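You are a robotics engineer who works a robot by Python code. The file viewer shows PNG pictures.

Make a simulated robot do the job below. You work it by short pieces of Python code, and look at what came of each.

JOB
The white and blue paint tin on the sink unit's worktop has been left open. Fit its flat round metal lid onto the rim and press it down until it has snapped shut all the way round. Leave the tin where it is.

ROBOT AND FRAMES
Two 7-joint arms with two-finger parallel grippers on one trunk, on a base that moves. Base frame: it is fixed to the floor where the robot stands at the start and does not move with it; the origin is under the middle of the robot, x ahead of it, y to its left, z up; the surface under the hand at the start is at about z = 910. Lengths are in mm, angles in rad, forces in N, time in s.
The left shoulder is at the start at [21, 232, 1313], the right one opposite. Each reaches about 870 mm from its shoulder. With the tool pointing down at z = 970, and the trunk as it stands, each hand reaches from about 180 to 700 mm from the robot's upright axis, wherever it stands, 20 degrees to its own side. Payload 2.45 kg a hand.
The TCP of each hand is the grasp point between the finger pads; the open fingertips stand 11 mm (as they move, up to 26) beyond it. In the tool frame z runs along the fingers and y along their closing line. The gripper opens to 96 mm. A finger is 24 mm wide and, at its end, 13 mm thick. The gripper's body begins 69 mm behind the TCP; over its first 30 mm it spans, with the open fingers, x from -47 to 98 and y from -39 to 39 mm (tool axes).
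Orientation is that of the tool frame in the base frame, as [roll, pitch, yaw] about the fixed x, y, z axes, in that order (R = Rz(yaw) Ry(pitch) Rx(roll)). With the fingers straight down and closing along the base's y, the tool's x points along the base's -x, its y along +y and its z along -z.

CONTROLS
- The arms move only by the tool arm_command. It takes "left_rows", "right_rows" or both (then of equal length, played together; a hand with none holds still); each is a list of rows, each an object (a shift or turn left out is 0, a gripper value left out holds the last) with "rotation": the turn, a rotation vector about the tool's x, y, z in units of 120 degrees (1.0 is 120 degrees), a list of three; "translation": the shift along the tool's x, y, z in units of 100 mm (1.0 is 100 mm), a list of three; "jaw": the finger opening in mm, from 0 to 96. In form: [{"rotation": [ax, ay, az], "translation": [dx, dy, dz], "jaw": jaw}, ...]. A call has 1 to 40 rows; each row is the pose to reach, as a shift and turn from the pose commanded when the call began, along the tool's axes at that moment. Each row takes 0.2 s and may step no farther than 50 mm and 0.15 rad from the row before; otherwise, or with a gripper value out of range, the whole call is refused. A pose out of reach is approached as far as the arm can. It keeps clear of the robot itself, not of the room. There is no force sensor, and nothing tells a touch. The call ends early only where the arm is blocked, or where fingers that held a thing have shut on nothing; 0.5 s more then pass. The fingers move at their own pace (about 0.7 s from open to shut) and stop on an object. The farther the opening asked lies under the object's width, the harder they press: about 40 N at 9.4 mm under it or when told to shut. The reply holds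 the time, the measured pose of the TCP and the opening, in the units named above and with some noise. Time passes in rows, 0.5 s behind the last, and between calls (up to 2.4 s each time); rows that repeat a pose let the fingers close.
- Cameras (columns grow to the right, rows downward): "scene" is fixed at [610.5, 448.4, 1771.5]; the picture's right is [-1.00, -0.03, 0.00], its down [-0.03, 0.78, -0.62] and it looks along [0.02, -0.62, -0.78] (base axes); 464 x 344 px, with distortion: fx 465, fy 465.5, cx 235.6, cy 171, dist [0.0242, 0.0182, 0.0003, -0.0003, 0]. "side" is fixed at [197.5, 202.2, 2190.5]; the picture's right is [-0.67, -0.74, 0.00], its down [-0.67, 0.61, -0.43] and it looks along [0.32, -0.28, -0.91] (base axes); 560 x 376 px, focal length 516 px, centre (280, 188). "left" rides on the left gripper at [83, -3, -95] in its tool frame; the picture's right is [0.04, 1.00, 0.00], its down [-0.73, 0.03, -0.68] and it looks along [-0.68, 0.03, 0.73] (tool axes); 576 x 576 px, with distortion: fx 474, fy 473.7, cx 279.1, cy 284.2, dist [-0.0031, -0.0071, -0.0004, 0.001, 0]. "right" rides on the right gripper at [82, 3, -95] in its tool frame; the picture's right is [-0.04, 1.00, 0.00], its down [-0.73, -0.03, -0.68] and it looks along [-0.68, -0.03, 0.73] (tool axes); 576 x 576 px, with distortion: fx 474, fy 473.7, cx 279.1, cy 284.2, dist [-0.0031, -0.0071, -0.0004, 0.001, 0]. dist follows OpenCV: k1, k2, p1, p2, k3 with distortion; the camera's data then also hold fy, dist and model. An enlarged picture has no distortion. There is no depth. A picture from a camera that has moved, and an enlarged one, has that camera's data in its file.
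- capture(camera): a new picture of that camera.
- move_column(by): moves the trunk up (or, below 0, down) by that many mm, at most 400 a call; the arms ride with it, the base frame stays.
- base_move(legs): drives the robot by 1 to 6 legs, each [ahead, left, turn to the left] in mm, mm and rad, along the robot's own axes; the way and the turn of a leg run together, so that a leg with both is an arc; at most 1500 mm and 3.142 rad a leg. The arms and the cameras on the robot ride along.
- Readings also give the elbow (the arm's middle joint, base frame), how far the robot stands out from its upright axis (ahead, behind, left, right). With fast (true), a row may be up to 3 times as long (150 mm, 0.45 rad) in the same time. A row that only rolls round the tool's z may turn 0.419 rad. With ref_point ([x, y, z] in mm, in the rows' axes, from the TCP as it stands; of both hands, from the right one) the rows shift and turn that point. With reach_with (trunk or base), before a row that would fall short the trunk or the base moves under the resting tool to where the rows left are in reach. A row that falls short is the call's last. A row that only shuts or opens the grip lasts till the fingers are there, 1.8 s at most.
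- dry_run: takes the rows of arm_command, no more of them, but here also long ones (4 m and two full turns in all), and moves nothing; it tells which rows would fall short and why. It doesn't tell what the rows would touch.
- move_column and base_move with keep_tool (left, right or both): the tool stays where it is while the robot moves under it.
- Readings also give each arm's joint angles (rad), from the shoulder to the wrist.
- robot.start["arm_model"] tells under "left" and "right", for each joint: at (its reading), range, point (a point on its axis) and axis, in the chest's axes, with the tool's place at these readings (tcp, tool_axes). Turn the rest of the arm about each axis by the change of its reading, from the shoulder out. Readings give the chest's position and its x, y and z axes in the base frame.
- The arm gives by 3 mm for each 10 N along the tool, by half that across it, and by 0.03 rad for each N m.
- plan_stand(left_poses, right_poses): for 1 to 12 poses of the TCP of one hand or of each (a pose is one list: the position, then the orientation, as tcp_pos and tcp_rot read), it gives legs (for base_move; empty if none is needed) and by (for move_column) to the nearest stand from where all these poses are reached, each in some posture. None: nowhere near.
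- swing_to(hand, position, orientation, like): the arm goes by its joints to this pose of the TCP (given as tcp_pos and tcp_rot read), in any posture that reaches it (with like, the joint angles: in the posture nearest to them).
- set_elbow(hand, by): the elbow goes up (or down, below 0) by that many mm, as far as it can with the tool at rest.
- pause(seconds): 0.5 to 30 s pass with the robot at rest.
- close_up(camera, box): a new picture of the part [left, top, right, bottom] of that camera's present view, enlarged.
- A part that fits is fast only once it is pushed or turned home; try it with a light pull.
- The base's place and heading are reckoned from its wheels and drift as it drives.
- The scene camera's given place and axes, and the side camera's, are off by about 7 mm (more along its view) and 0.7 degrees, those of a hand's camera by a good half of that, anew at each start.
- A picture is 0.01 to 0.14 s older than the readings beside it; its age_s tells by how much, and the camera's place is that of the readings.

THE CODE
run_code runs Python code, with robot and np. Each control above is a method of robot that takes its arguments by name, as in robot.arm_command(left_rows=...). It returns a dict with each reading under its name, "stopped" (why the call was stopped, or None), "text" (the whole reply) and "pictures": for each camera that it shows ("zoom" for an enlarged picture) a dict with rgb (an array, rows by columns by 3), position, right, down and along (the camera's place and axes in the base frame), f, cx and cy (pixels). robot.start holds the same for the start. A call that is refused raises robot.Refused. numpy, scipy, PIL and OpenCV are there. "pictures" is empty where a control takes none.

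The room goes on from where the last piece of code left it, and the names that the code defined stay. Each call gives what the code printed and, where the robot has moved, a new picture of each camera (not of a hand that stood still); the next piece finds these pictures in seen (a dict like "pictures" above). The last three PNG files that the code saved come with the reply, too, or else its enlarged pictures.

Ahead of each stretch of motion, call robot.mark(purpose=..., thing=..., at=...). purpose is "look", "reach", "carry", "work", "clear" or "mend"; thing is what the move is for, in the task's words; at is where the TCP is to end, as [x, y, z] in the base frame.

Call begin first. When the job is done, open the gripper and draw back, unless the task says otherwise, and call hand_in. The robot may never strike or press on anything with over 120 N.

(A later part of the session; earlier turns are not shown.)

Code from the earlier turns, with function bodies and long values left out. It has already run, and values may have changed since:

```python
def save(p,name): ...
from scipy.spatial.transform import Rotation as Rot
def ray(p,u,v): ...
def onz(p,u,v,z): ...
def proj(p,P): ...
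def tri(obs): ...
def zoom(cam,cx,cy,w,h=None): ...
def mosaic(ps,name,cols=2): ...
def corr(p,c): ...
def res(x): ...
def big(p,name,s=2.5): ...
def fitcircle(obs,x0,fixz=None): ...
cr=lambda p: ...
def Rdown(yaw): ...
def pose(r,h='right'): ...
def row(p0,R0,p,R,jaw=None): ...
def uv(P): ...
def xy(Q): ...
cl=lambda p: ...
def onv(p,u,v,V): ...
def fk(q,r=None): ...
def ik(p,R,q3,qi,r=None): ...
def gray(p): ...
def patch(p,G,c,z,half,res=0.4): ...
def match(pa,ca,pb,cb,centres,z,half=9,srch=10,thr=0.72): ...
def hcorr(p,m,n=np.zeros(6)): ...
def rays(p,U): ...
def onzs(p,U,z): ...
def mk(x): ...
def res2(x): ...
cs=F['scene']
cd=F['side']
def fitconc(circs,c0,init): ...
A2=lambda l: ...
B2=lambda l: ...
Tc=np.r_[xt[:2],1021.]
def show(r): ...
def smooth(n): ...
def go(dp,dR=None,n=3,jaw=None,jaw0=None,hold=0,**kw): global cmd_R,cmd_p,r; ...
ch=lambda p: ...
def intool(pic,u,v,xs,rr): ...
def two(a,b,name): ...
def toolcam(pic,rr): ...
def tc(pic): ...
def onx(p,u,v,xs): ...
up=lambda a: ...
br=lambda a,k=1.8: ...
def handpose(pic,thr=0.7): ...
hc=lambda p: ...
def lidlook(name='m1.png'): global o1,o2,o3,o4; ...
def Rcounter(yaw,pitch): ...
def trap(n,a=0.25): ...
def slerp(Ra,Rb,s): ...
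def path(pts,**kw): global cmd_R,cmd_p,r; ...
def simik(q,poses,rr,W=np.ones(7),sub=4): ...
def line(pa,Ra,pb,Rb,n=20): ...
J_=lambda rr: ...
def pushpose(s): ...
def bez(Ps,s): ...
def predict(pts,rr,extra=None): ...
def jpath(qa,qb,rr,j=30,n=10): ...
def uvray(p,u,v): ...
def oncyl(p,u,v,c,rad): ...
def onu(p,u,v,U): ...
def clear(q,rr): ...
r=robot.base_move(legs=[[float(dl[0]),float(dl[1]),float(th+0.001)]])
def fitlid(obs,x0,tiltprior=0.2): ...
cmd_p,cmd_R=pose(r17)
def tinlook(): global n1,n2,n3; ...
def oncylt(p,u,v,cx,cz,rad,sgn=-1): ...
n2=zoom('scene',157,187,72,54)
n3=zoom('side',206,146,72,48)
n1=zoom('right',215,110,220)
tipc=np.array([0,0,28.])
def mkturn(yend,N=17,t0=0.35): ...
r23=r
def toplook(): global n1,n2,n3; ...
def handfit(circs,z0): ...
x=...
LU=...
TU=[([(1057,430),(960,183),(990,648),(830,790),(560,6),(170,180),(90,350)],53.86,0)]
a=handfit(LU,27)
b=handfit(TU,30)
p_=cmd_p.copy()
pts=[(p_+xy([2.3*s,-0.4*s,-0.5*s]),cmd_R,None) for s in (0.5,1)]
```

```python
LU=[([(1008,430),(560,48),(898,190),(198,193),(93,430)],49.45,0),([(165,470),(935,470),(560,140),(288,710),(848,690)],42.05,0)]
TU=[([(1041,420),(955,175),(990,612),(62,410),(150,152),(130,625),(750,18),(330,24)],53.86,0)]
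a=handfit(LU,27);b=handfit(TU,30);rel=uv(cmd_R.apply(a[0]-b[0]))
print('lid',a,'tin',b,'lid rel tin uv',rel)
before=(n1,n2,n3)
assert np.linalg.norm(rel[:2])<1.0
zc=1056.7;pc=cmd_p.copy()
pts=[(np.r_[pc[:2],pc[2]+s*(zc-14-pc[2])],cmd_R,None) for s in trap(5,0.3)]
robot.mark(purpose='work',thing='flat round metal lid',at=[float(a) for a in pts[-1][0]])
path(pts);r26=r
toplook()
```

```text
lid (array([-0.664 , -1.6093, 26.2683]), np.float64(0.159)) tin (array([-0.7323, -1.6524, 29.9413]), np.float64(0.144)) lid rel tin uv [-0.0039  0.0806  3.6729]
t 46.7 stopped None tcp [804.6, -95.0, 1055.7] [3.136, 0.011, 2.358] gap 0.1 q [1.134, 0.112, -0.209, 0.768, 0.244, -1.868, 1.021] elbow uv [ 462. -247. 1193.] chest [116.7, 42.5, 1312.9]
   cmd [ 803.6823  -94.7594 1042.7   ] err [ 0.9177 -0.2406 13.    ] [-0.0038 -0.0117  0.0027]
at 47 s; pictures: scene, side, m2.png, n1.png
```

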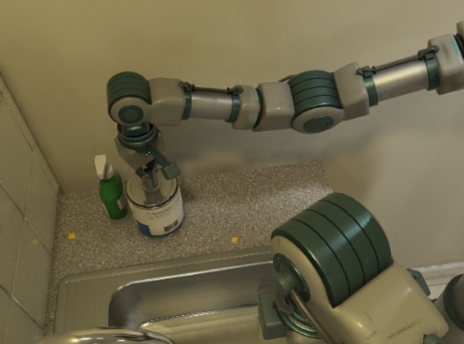

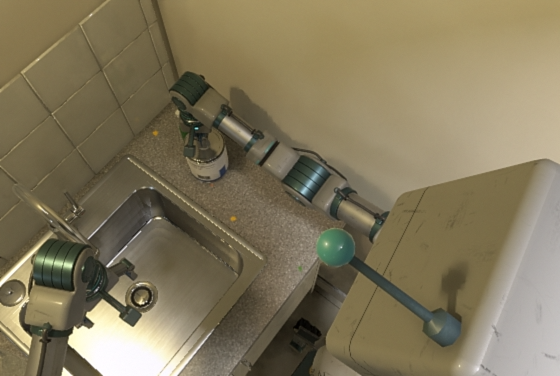

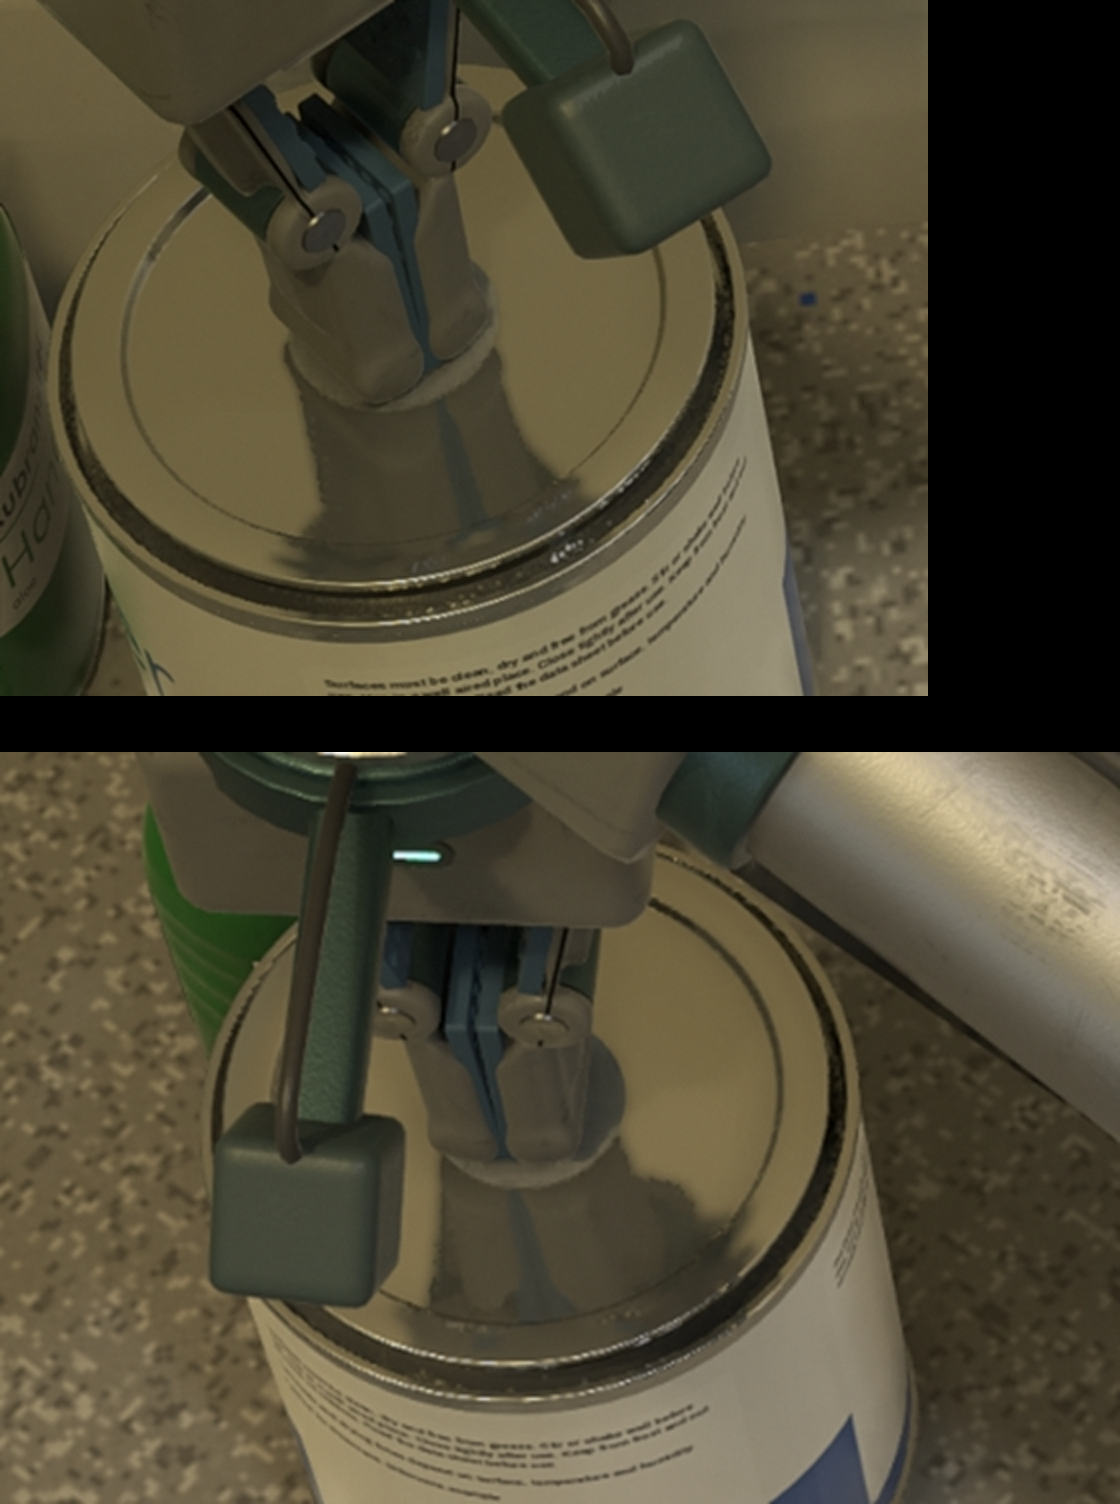

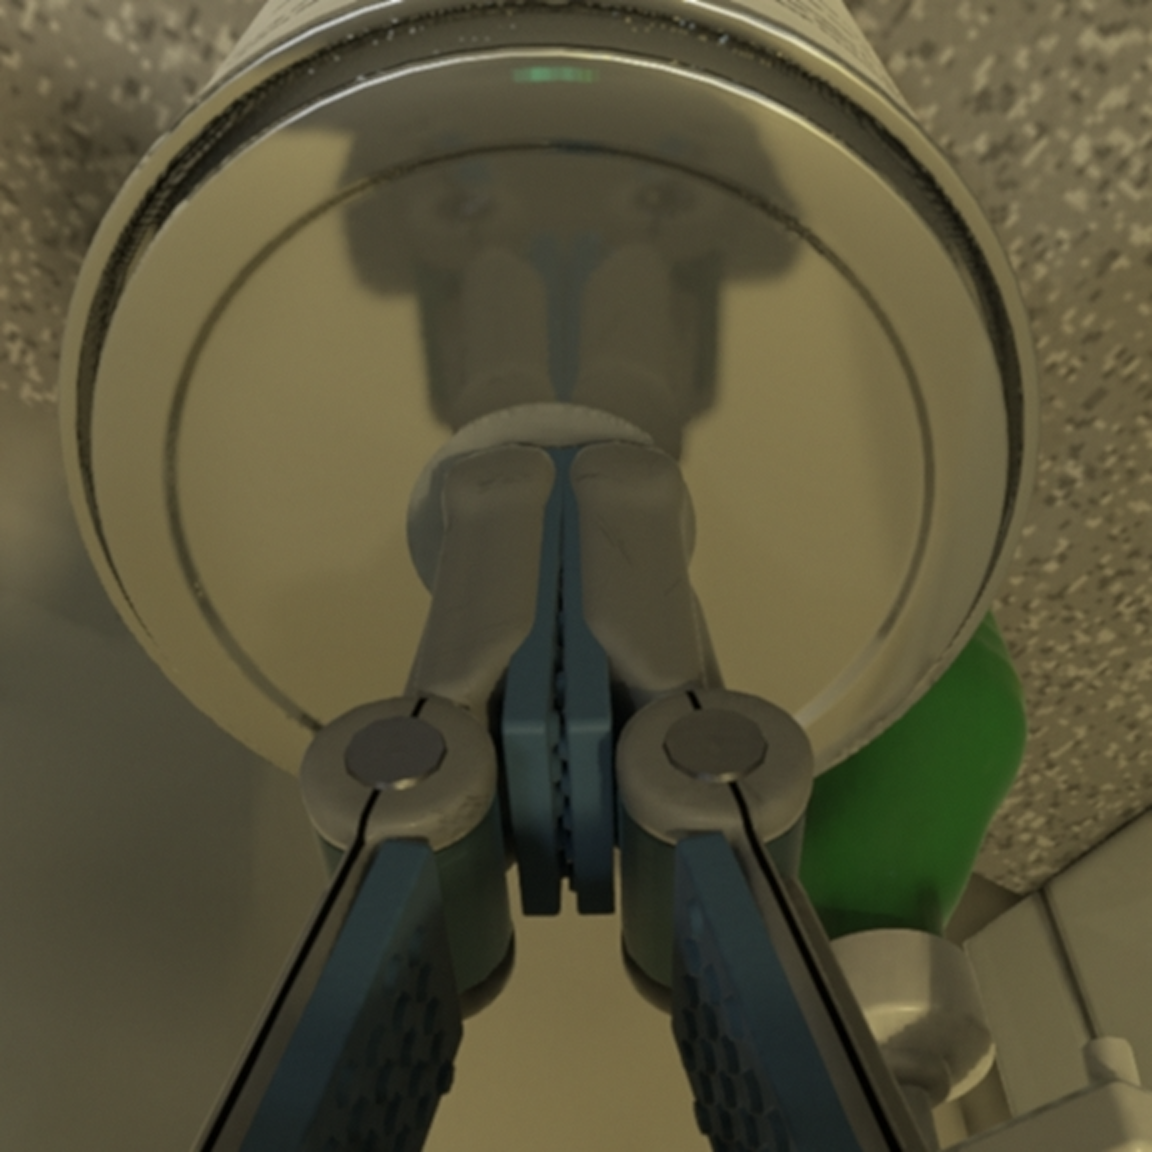

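```python
p_=cmd_p.copy()
pts=[(np.r_[pc[:2],p_[2]+s*(1056-23-p_[2])],cmd_R,None) for s in trap(4,0.3)]
robot.mark(purpose='work',thing='flat round metal lid',at=[float(a) for a in pts[-1][0]])
path(pts);r27=r;print(r['text'])
toplook()
```

```text
t 48.0 stopped None tcp [804.6, -95.0, 1055.6] [3.132, 0.01, 2.359] gap 0.1 q [1.147, 0.11, -0.209, 0.735, 0.244, -1.848, 1.014] elbow uv [ 464. -244. 1199.] chest [113.1, 42.6, 1312.5]
   cmd [ 803.6823  -94.7594 1033.    ] err [ 0.9177 -0.2406 22.6   ] [-0.0003 -0.0139  0.0037]
time: 48.0
left_tcp_pos: [552.0, 285.5, 1262.8]
left_tcp_rot: [-3.139, 0.004, -2.97]
left_finger_gap: 96.1
left_joint angles: [1.669, 0.63, -1.241, 1.684, 1.698, -1.943, 1.091]
left_elbow: [351.1, 498.0, 1351.1]
right_tcp_pos: [804.6, -95.0, 1055.6]
right_tcp_rot: [3.132, 0.01, 2.359]
right_finger_gap: 0.1
right_joint angles: [1.147, 0.11, -0.209, 0.735, 0.244, -1.848, 1.014]
right_elbow: [499.0, -160.0, 1199.2]
right joints allow a turn about the tool's z of: [2.094, -4.189]
trunk travel left (down, up): [-480.0, 87.0]
robot x, y, heading: [113.4, 36.7, 0.173]
stands out: [700.0, 302.0, 491.0, 320.0]
chest position: [113.1, 42.6, 1312.5]
chest axes: [[0.9855, 0.1695, -0.0014], [-0.1695, 0.9855, -0.0019], [0.0011, 0.0021, 1.0]]
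at 48 s; pictures: scene, side, m2.png, n1.png
```

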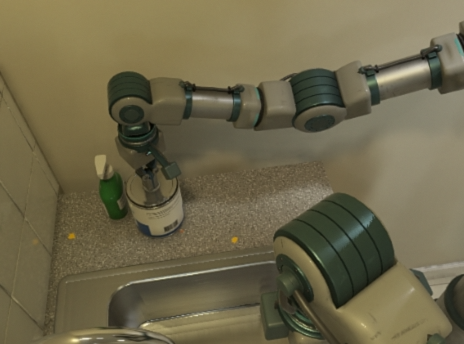

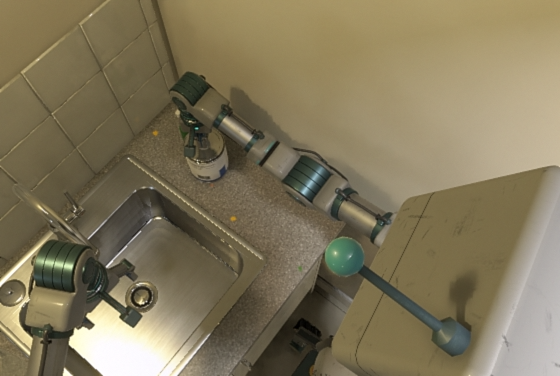

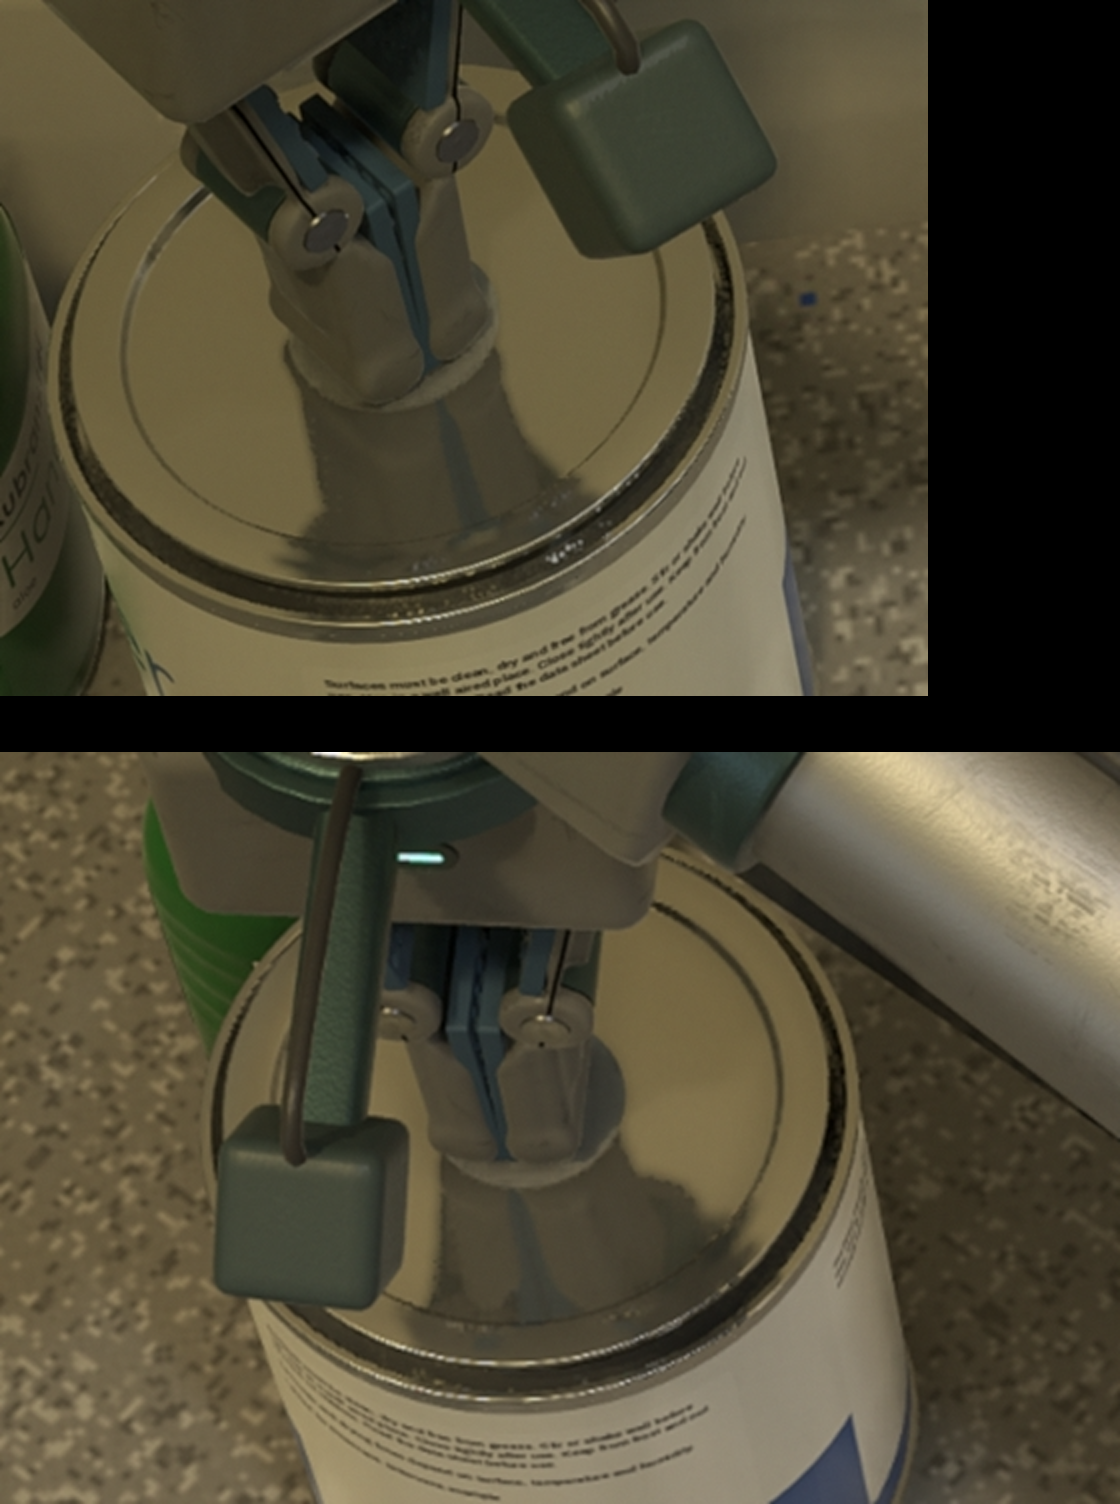

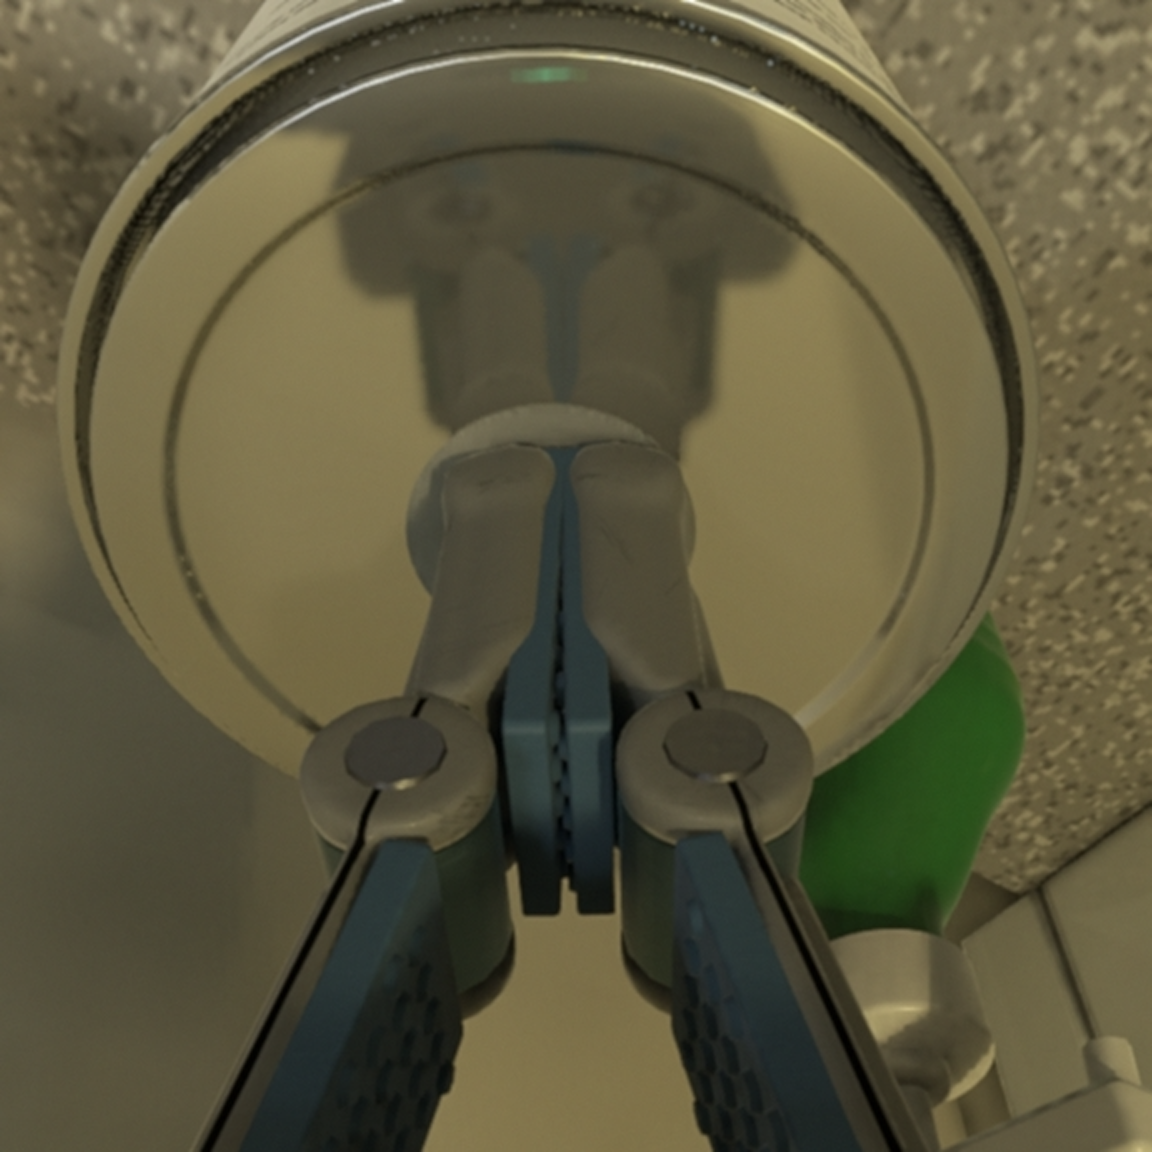

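```python
Rv=cmd_R
cen=pc[:2]+Rv.apply([-0.7,-1.6,0])[:2]
def rimpt(ang,rad=37): return cen+xy([rad*np.cos(np.radians(ang)),rad*np.sin(np.radians(ang)),0])[:2]
def presspath(ang,rad=37,depth=22,pitch=0,zc=1056):
    R=Rot.from_rotvec(-np.radians(pitch)*xy([0,1,0]))*Rv
    P=np.r_[rimpt(ang,rad),zc]+Rv.apply(tipc)-R.apply(tipc)+[0,0,15*np.sin(np.radians(pitch))]
    a=cmd_p;pts=[(np.r_[a[:2],a[2]+0.35*(zc-a[2])],cmd_R,None),(np.r_[a[:2],zc-2],cmd_R,None),(np.r_[a[:2],zc+7],cmd_R,None)]
    for s,z in((0.2,11),(0.6,12),(0.92,10),(1,5),(1,-1)):
        pts.append((np.r_[(a+s*(P-a))[:2],P[2]+z],slerp(cmd_R,R,s),None))
    for s in(0.35,0.65,0.88,1):pts.append((P-[0,0,s*depth],R,None))
    return pts
off=np.array(r23['right_tcp_pos'])-fk(J_(r23),r23)[0]
for ang,pit in((215,0),(125,0),(35,0),(35,3),(-55,0),(0,4)):
    pts=presspath(ang,pitch=pit);q=simik(J_(r27),[(P,R) for P,R,_ in pts],r27)[-1]
    print(ang,pit,q.round(2),uv(fk(q,r27)[2][3]).round(0),robot.dry_run(right_rows=[row(cmd_p,cmd_R,P,R,j) for P,R,j in pts])['text'])
pts=presspath(215)
robot.mark(purpose='work',thing='flat round metal lid',at=[float(a) for a in pts[-1][0]])
path(pts);r28=r
def toplook():
    global n1,n2,n3
    n2=zoom('scene',157,187,72,54);n3=zoom('side',206,146,72,48);two(n2,n3,'m2.png')
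    n1=zoom('right',288,288,576);big(n1,'n1.png',1.6)
toplook()
```

```text
215 0 [ 1.    0.17 -0.18  0.96  0.27 -1.95  1.01] [ 434. -265. 1157.] every row is in reach
125 0 [ 1.04  0.08 -0.21  0.9   0.24 -1.92  1.08] [ 442. -235. 1166.] every row is in reach
35 0 [  40.7   -30.57   42.27 -219.04   90.62  -83.71  206.92] [ 169. -448. 1561.] right hand would fall short: row 7, 8, 9, 10, 11, 12 (row 7: the arm is stretched; short by 4.0 mm and 0.0 rad; the last pose is in reach with the trunk moved by -50.0 mm; with reach_with the robot looks for a place from which the rows are in reach)
35 3 [ 1.28  0.04 -0.22  0.38  0.23 -1.61  1.  ] [ 470. -221. 1247.] every row is in reach
-55 0 [ 1.33  0.11 -0.23  0.29  0.25 -1.61  0.91] [ 471. -244. 1262.] every row is in reach
0 4 [ 1.35  0.06 -0.22  0.24  0.23 -1.52  0.95] [ 473. -226. 1269.] every row is in reach
t 50.6 stopped None tcp [777.0, -125.0, 1055.2] [3.13, 0.01, 2.357] gap 0.1 q [1.009, 0.173, -0.173, 1.016, 0.26, -1.984, 1.014] elbow uv [ 445. -269. 1159.] chest [115.0, 43.4, 1312.6]
   cmd [ 776.8587 -122.5253 1034.    ] err [ 0.1413 -2.4747 21.2   ] [ 0.0011 -0.0153  0.0017]
at 51 s; pictures: scene, right, side, m2.png, n1.png
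```

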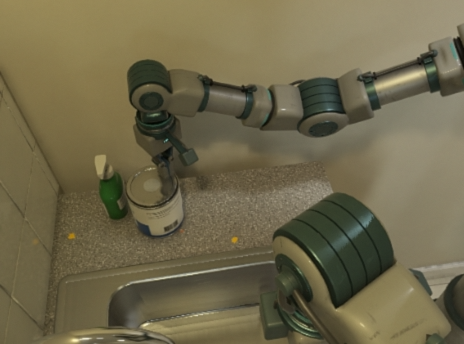

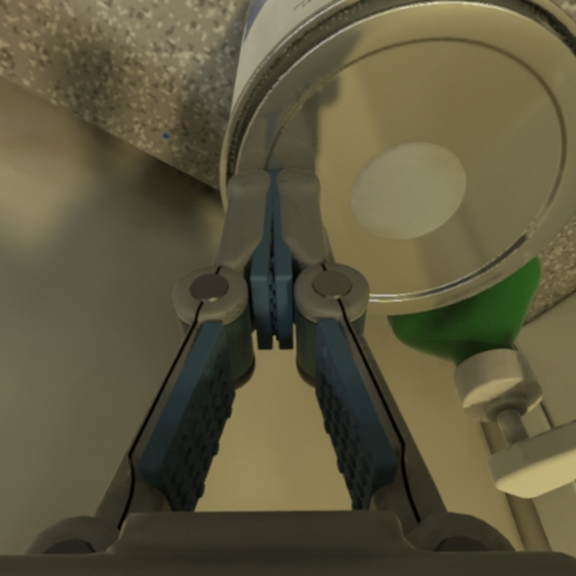

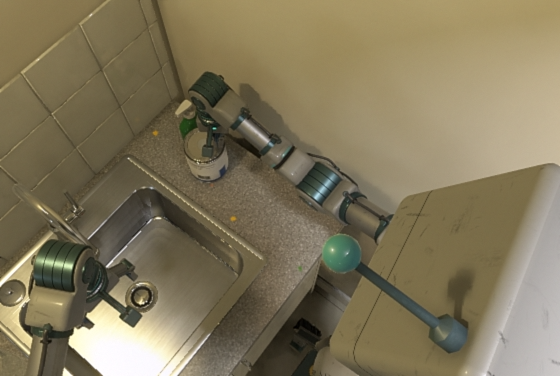

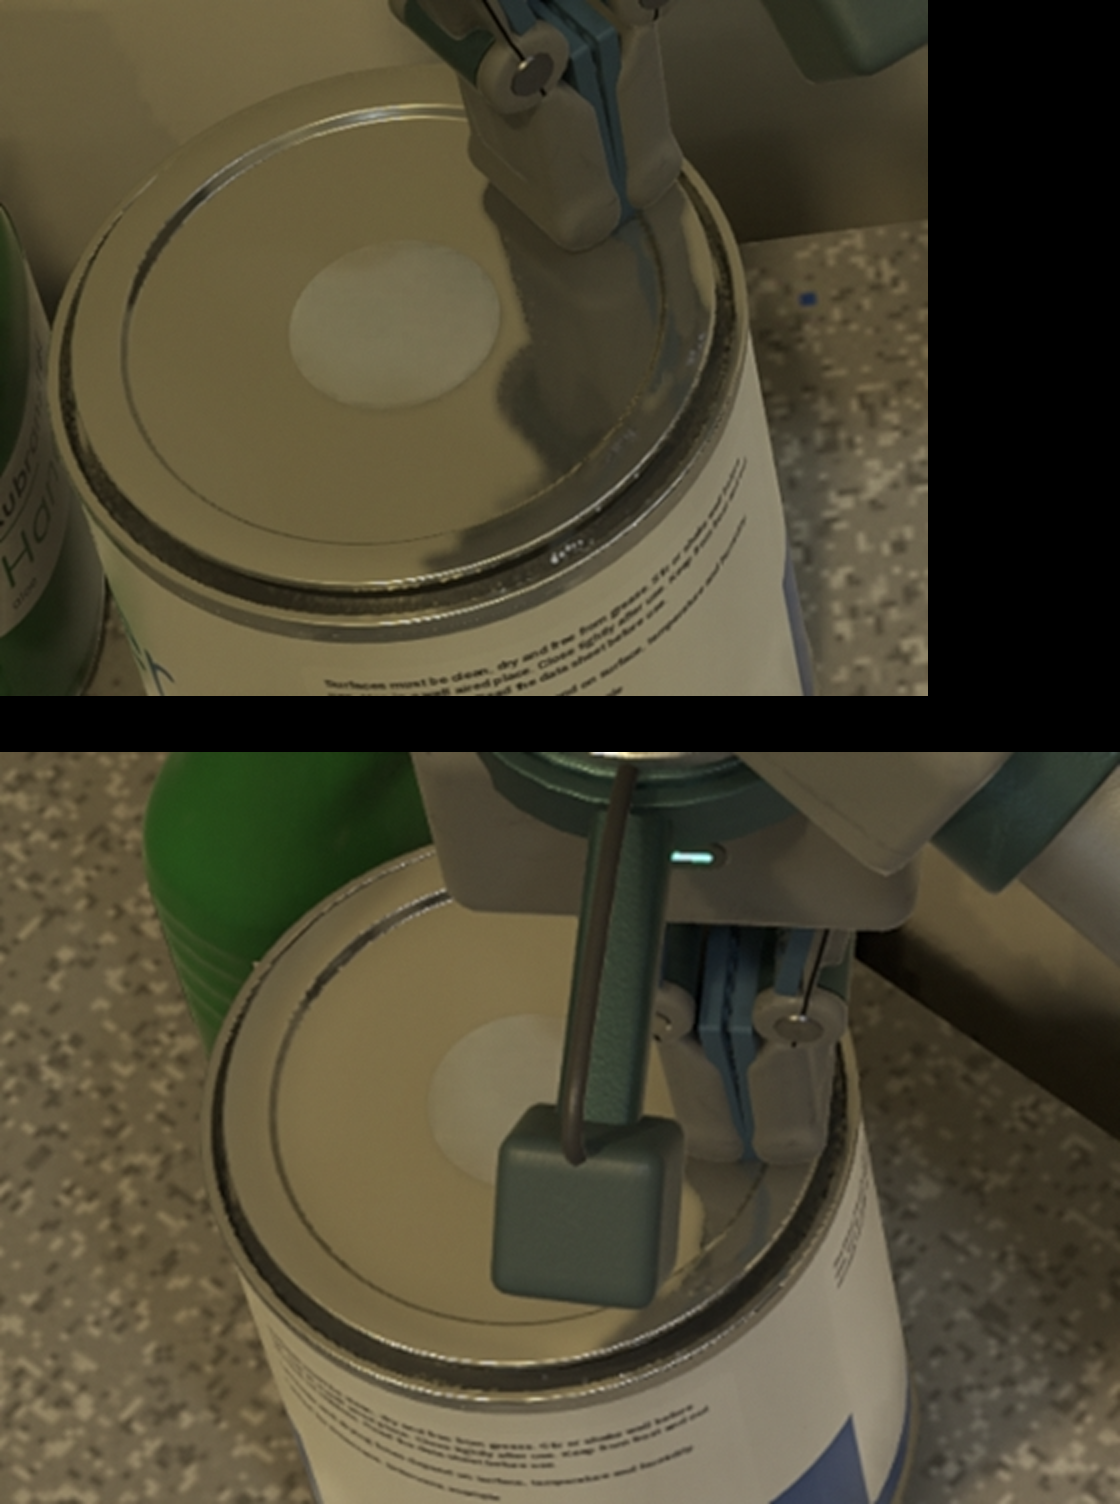

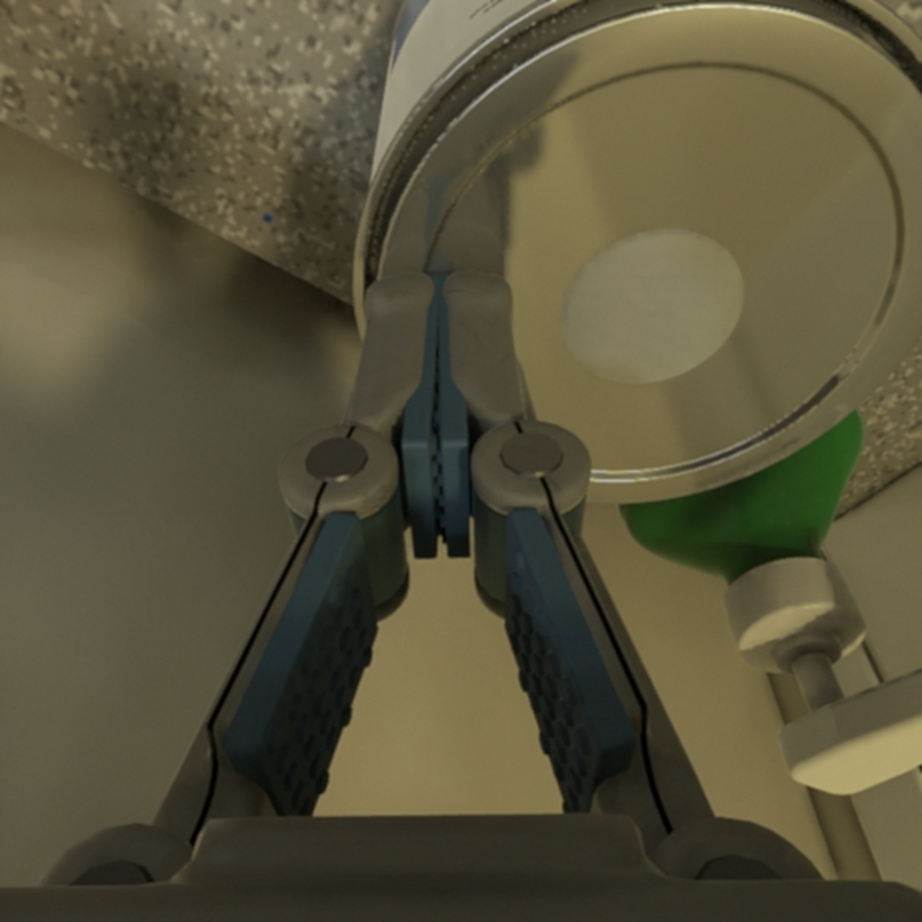

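```python
b5=zoom('scene',105,175,64,48);b6=zoom('side',186,115,60,40);two(b5,b6,'m2.png')
b7=zoom('right',505,425,140);big(b7,'n1.png',1.5)
```

```text
at 51 s; pictures: m2.png, n1.png
```

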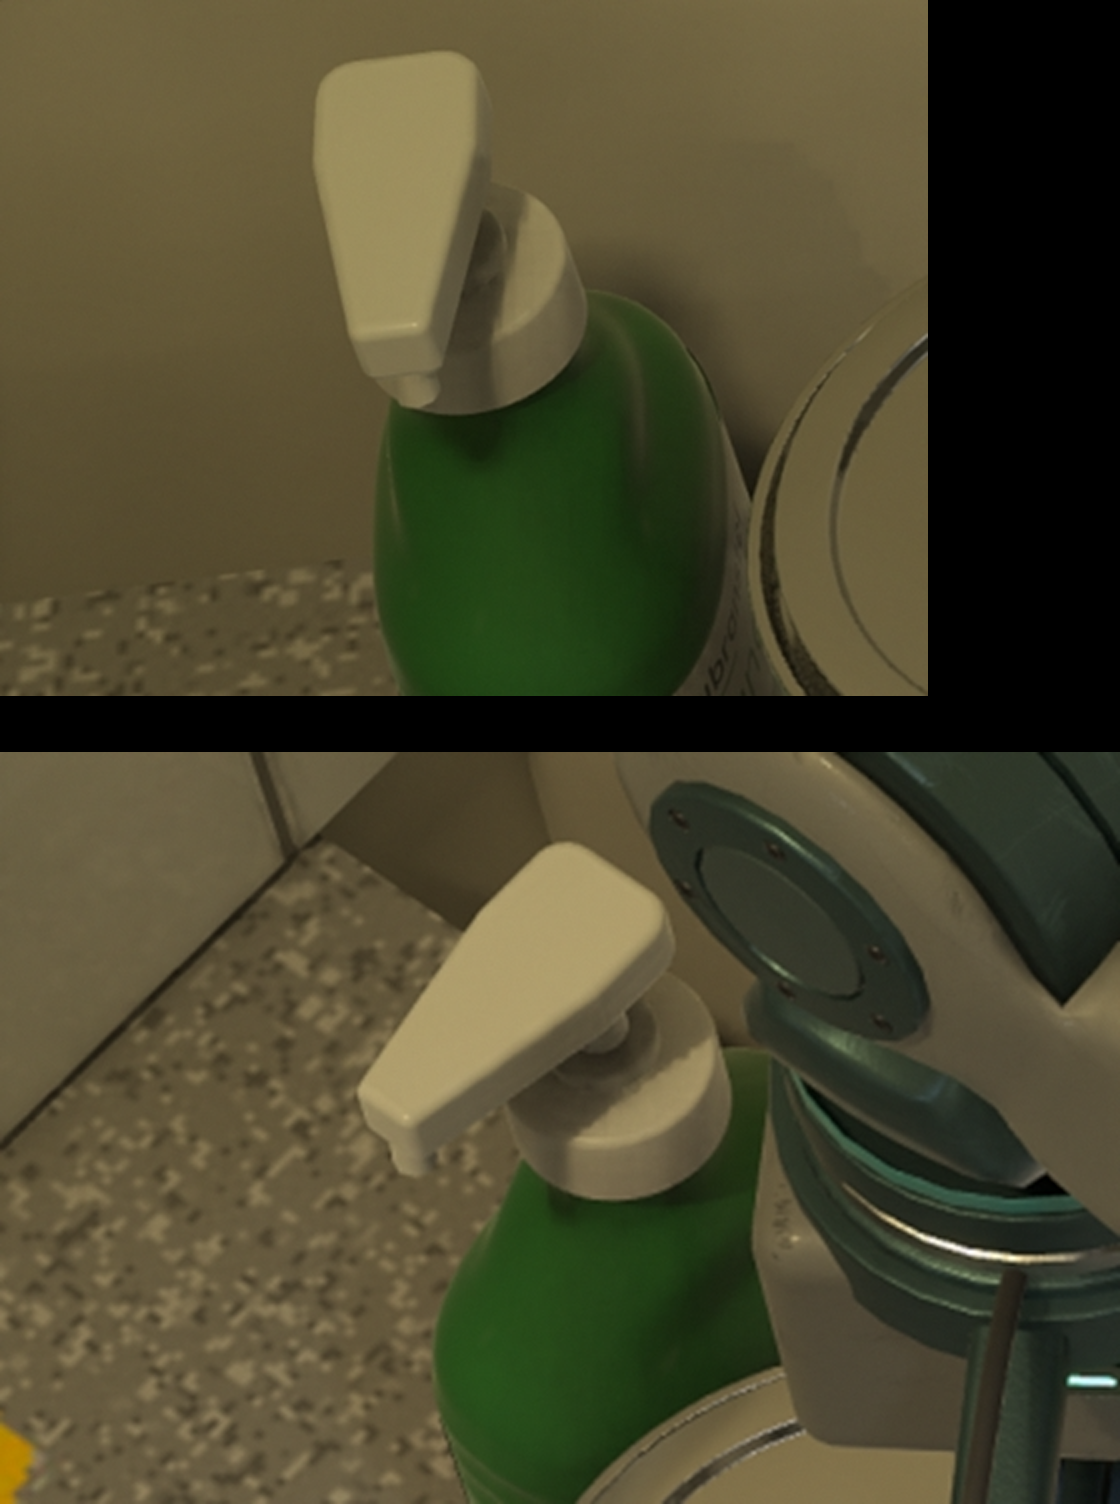

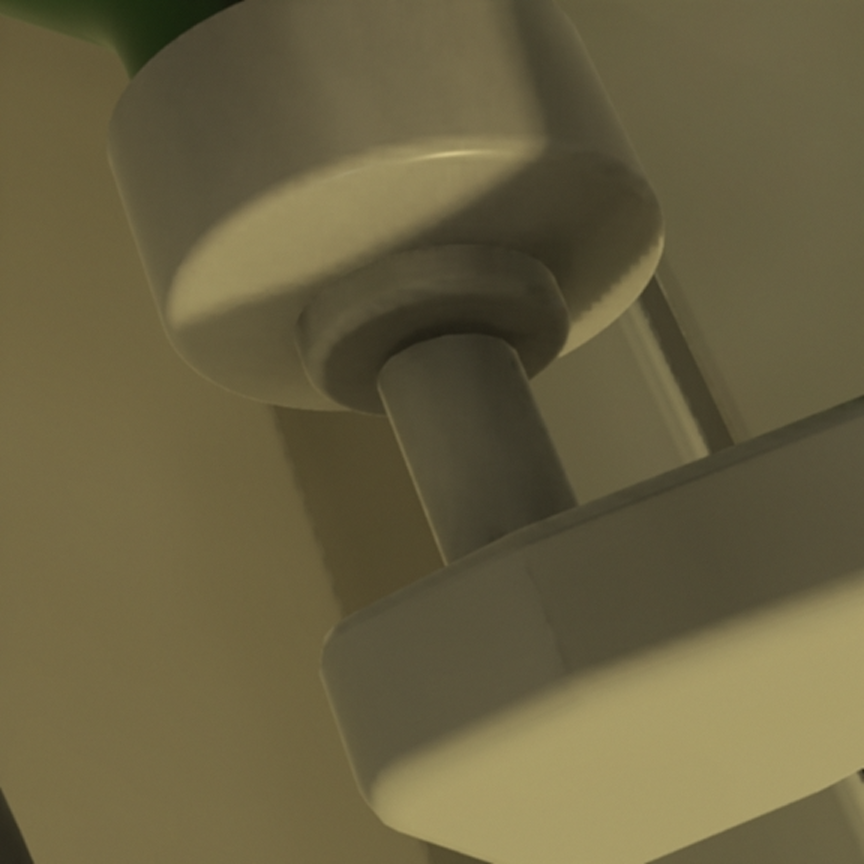

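```python
pa=uv(tri([(cs(b5),*A2([(416,326)])[0]),(cd(b6),*B2([(405,1118)])[0])])[0]);pb=uv(tri([(cs(b5),*A2([(465,62)])[0]),(cd(b6),*B2([(660,908)])[0])])[0]);print(pa,pb)
def presspath(ang,rad=37,depth=24,pitch=0,zc=1056):
    R=Rv*Rot.from_euler('x',-np.radians(pitch))
    assert pitch==0 or uv(R.apply([0,0,1]))[0]>0
    P=np.r_[rimpt(ang,rad)+[0.3,1.2],zc]+Rv.apply(tipc)-R.apply(tipc)
    a=cmd_p;pts=[(np.r_[a[:2],a[2]+0.45*(zc-a[2])],cmd_R,None),(np.r_[a[:2],zc+3],cmd_R,None)]
    for s,z in((0.08,10),(0.5,11),(0.93,8),(1,1)):
        pts.append((np.r_[(a+s*(P-a))[:2],P[2]+z],slerp(cmd_R,R,s),None))
    for s in(0.3,0.62,0.88,1):pts.append((P-[0,0,s*depth],R,None))
    return pts
plan=[(155,0),(95,0),(35,5),(-25,6),(-85,1)]
ok=True
for ang,pit in plan:
    pts=presspath(ang,pitch=pit);P,R,_=pts[5]
    far=max(uv(P+R.apply([a,25,-20]))[0] for a in(-15,15))
    t=robot.dry_run(right_rows=[row(cmd_p,cmd_R,P,R,j) for P,R,j in pts])['text']
    q=simik(J_(r28),[(P,R) for P,R,_ in pts],r28)[-1]
    print(ang,round(far),q.round(2),uv(fk(q,r28)[2][3]).round(0),t);ok&=('every row' in t) and far<min(pa[0],pb[0])-8
shots=[zoom('scene',155,187,64,48)]
if ok:
  for ang,pit in plan:
    pts=presspath(ang,pitch=pit)
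    robot.mark(purpose='work',thing='flat round metal lid',at=[float(a) for a in pts[-1][0]])
    path(pts);shots.append(zoom('scene',155,187,64,48))
    if r['stopped'] or r['right_tcp_pos'][2]<1053:break
mosaic([br(s,1.3) for s in shots],'m1.png',3)
toplook()
```

```text
[ 862.6123 -241.703  1071.3182] [ 857.7637 -287.8585 1070.7173]
155 770 [ 0.98  0.11 -0.19  1.01  0.24 -1.97  1.07] [ 434. -245. 1149.] every row is in reach
95 801 [ 1.11  0.05 -0.22  0.74  0.23 -1.84  1.07] [ 455. -224. 1189.] every row is in reach
35 831 [ 1.22  0.07 -0.19  0.51  0.25 -1.65  1.  ] [ 466. -229. 1225.] every row is in reach
-25 833 [ 1.24  0.12 -0.17  0.47  0.26 -1.62  0.93] [ 466. -248. 1231.] every row is in reach
-85 806 [ 1.14  0.16 -0.19  0.67  0.25 -1.79  0.95] [ 455. -262. 1200.] every row is in reach
t 52.9 stopped None tcp [769.1, -86.1, 1055.0] [3.128, 0.011, 2.357] gap 0.1 q [1.014, 0.18, -0.319, 1.045, 0.398, -1.976, 1.15] elbow uv [ 442. -265. 1158.] chest [114.6, 43.3, 1312.1]
   cmd [ 767.6136  -85.5777 1032.    ] err [ 1.4864 -0.5223 23.    ] [ 0.0018 -0.0174  0.0018]
t 55.2 stopped None tcp [795.6, -59.0, 1054.7] [3.132, 0.009, 2.359] gap 0.1 q [1.143, 0.101, -0.342, 0.775, 0.365, -1.854, 1.122] elbow uv [ 465. -238. 1196.] chest [113.1, 42.1, 1311.9]
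   cmd [ 793.7994  -59.4376 1032.    ] err [ 1.8006  0.4376 22.7   ] [ 0.0004 -0.0131  0.0037]
t 57.4 stopped None tcp [830.2, -72.0, 1054.5] [3.039, 0.01, 2.358] gap 0.1 q [1.227, 0.103, -0.305, 0.583, 0.375, -1.684, 1.042] elbow uv [ 474. -239. 1224.] chest [113.5, 43.7, 1311.8]
   cmd [ 827.8032  -70.7691 1031.8935] err [ 2.3968 -1.2309 22.6065] [ 0.0038 -0.0179  0.0028]
t 59.9 stopped None tcp [839.5, -108.3, 1055.8] [3.019, 0.013, 2.36] gap 0.1 q [1.236, 0.157, -0.279, 0.557, 0.384, -1.658, 0.974] elbow uv [ 469. -261. 1227.] chest [113.3, 43.6, 1311.7]
   cmd [ 837.004  -106.8604 1031.8466] err [ 2.496  -1.4396 23.9534] [ 0.0035 -0.0218  0.0048]
t 62.1 stopped None tcp [812.9, -132.7, 1054.8] [3.111, 0.009, 2.358] gap 0.1 q [1.155, 0.202, -0.284, 0.728, 0.367, -1.815, 0.991] elbow uv [ 462. -275. 1202.] chest [113.2, 43.5, 1311.8]
   cmd [ 812.5438 -131.278  1031.9957] err [ 0.3562 -1.422  22.8043] [ 0.0029 -0.0157  0.0027]
at 62 s; pictures: scene, right, side, m1.png, m2.png, n1.png
```

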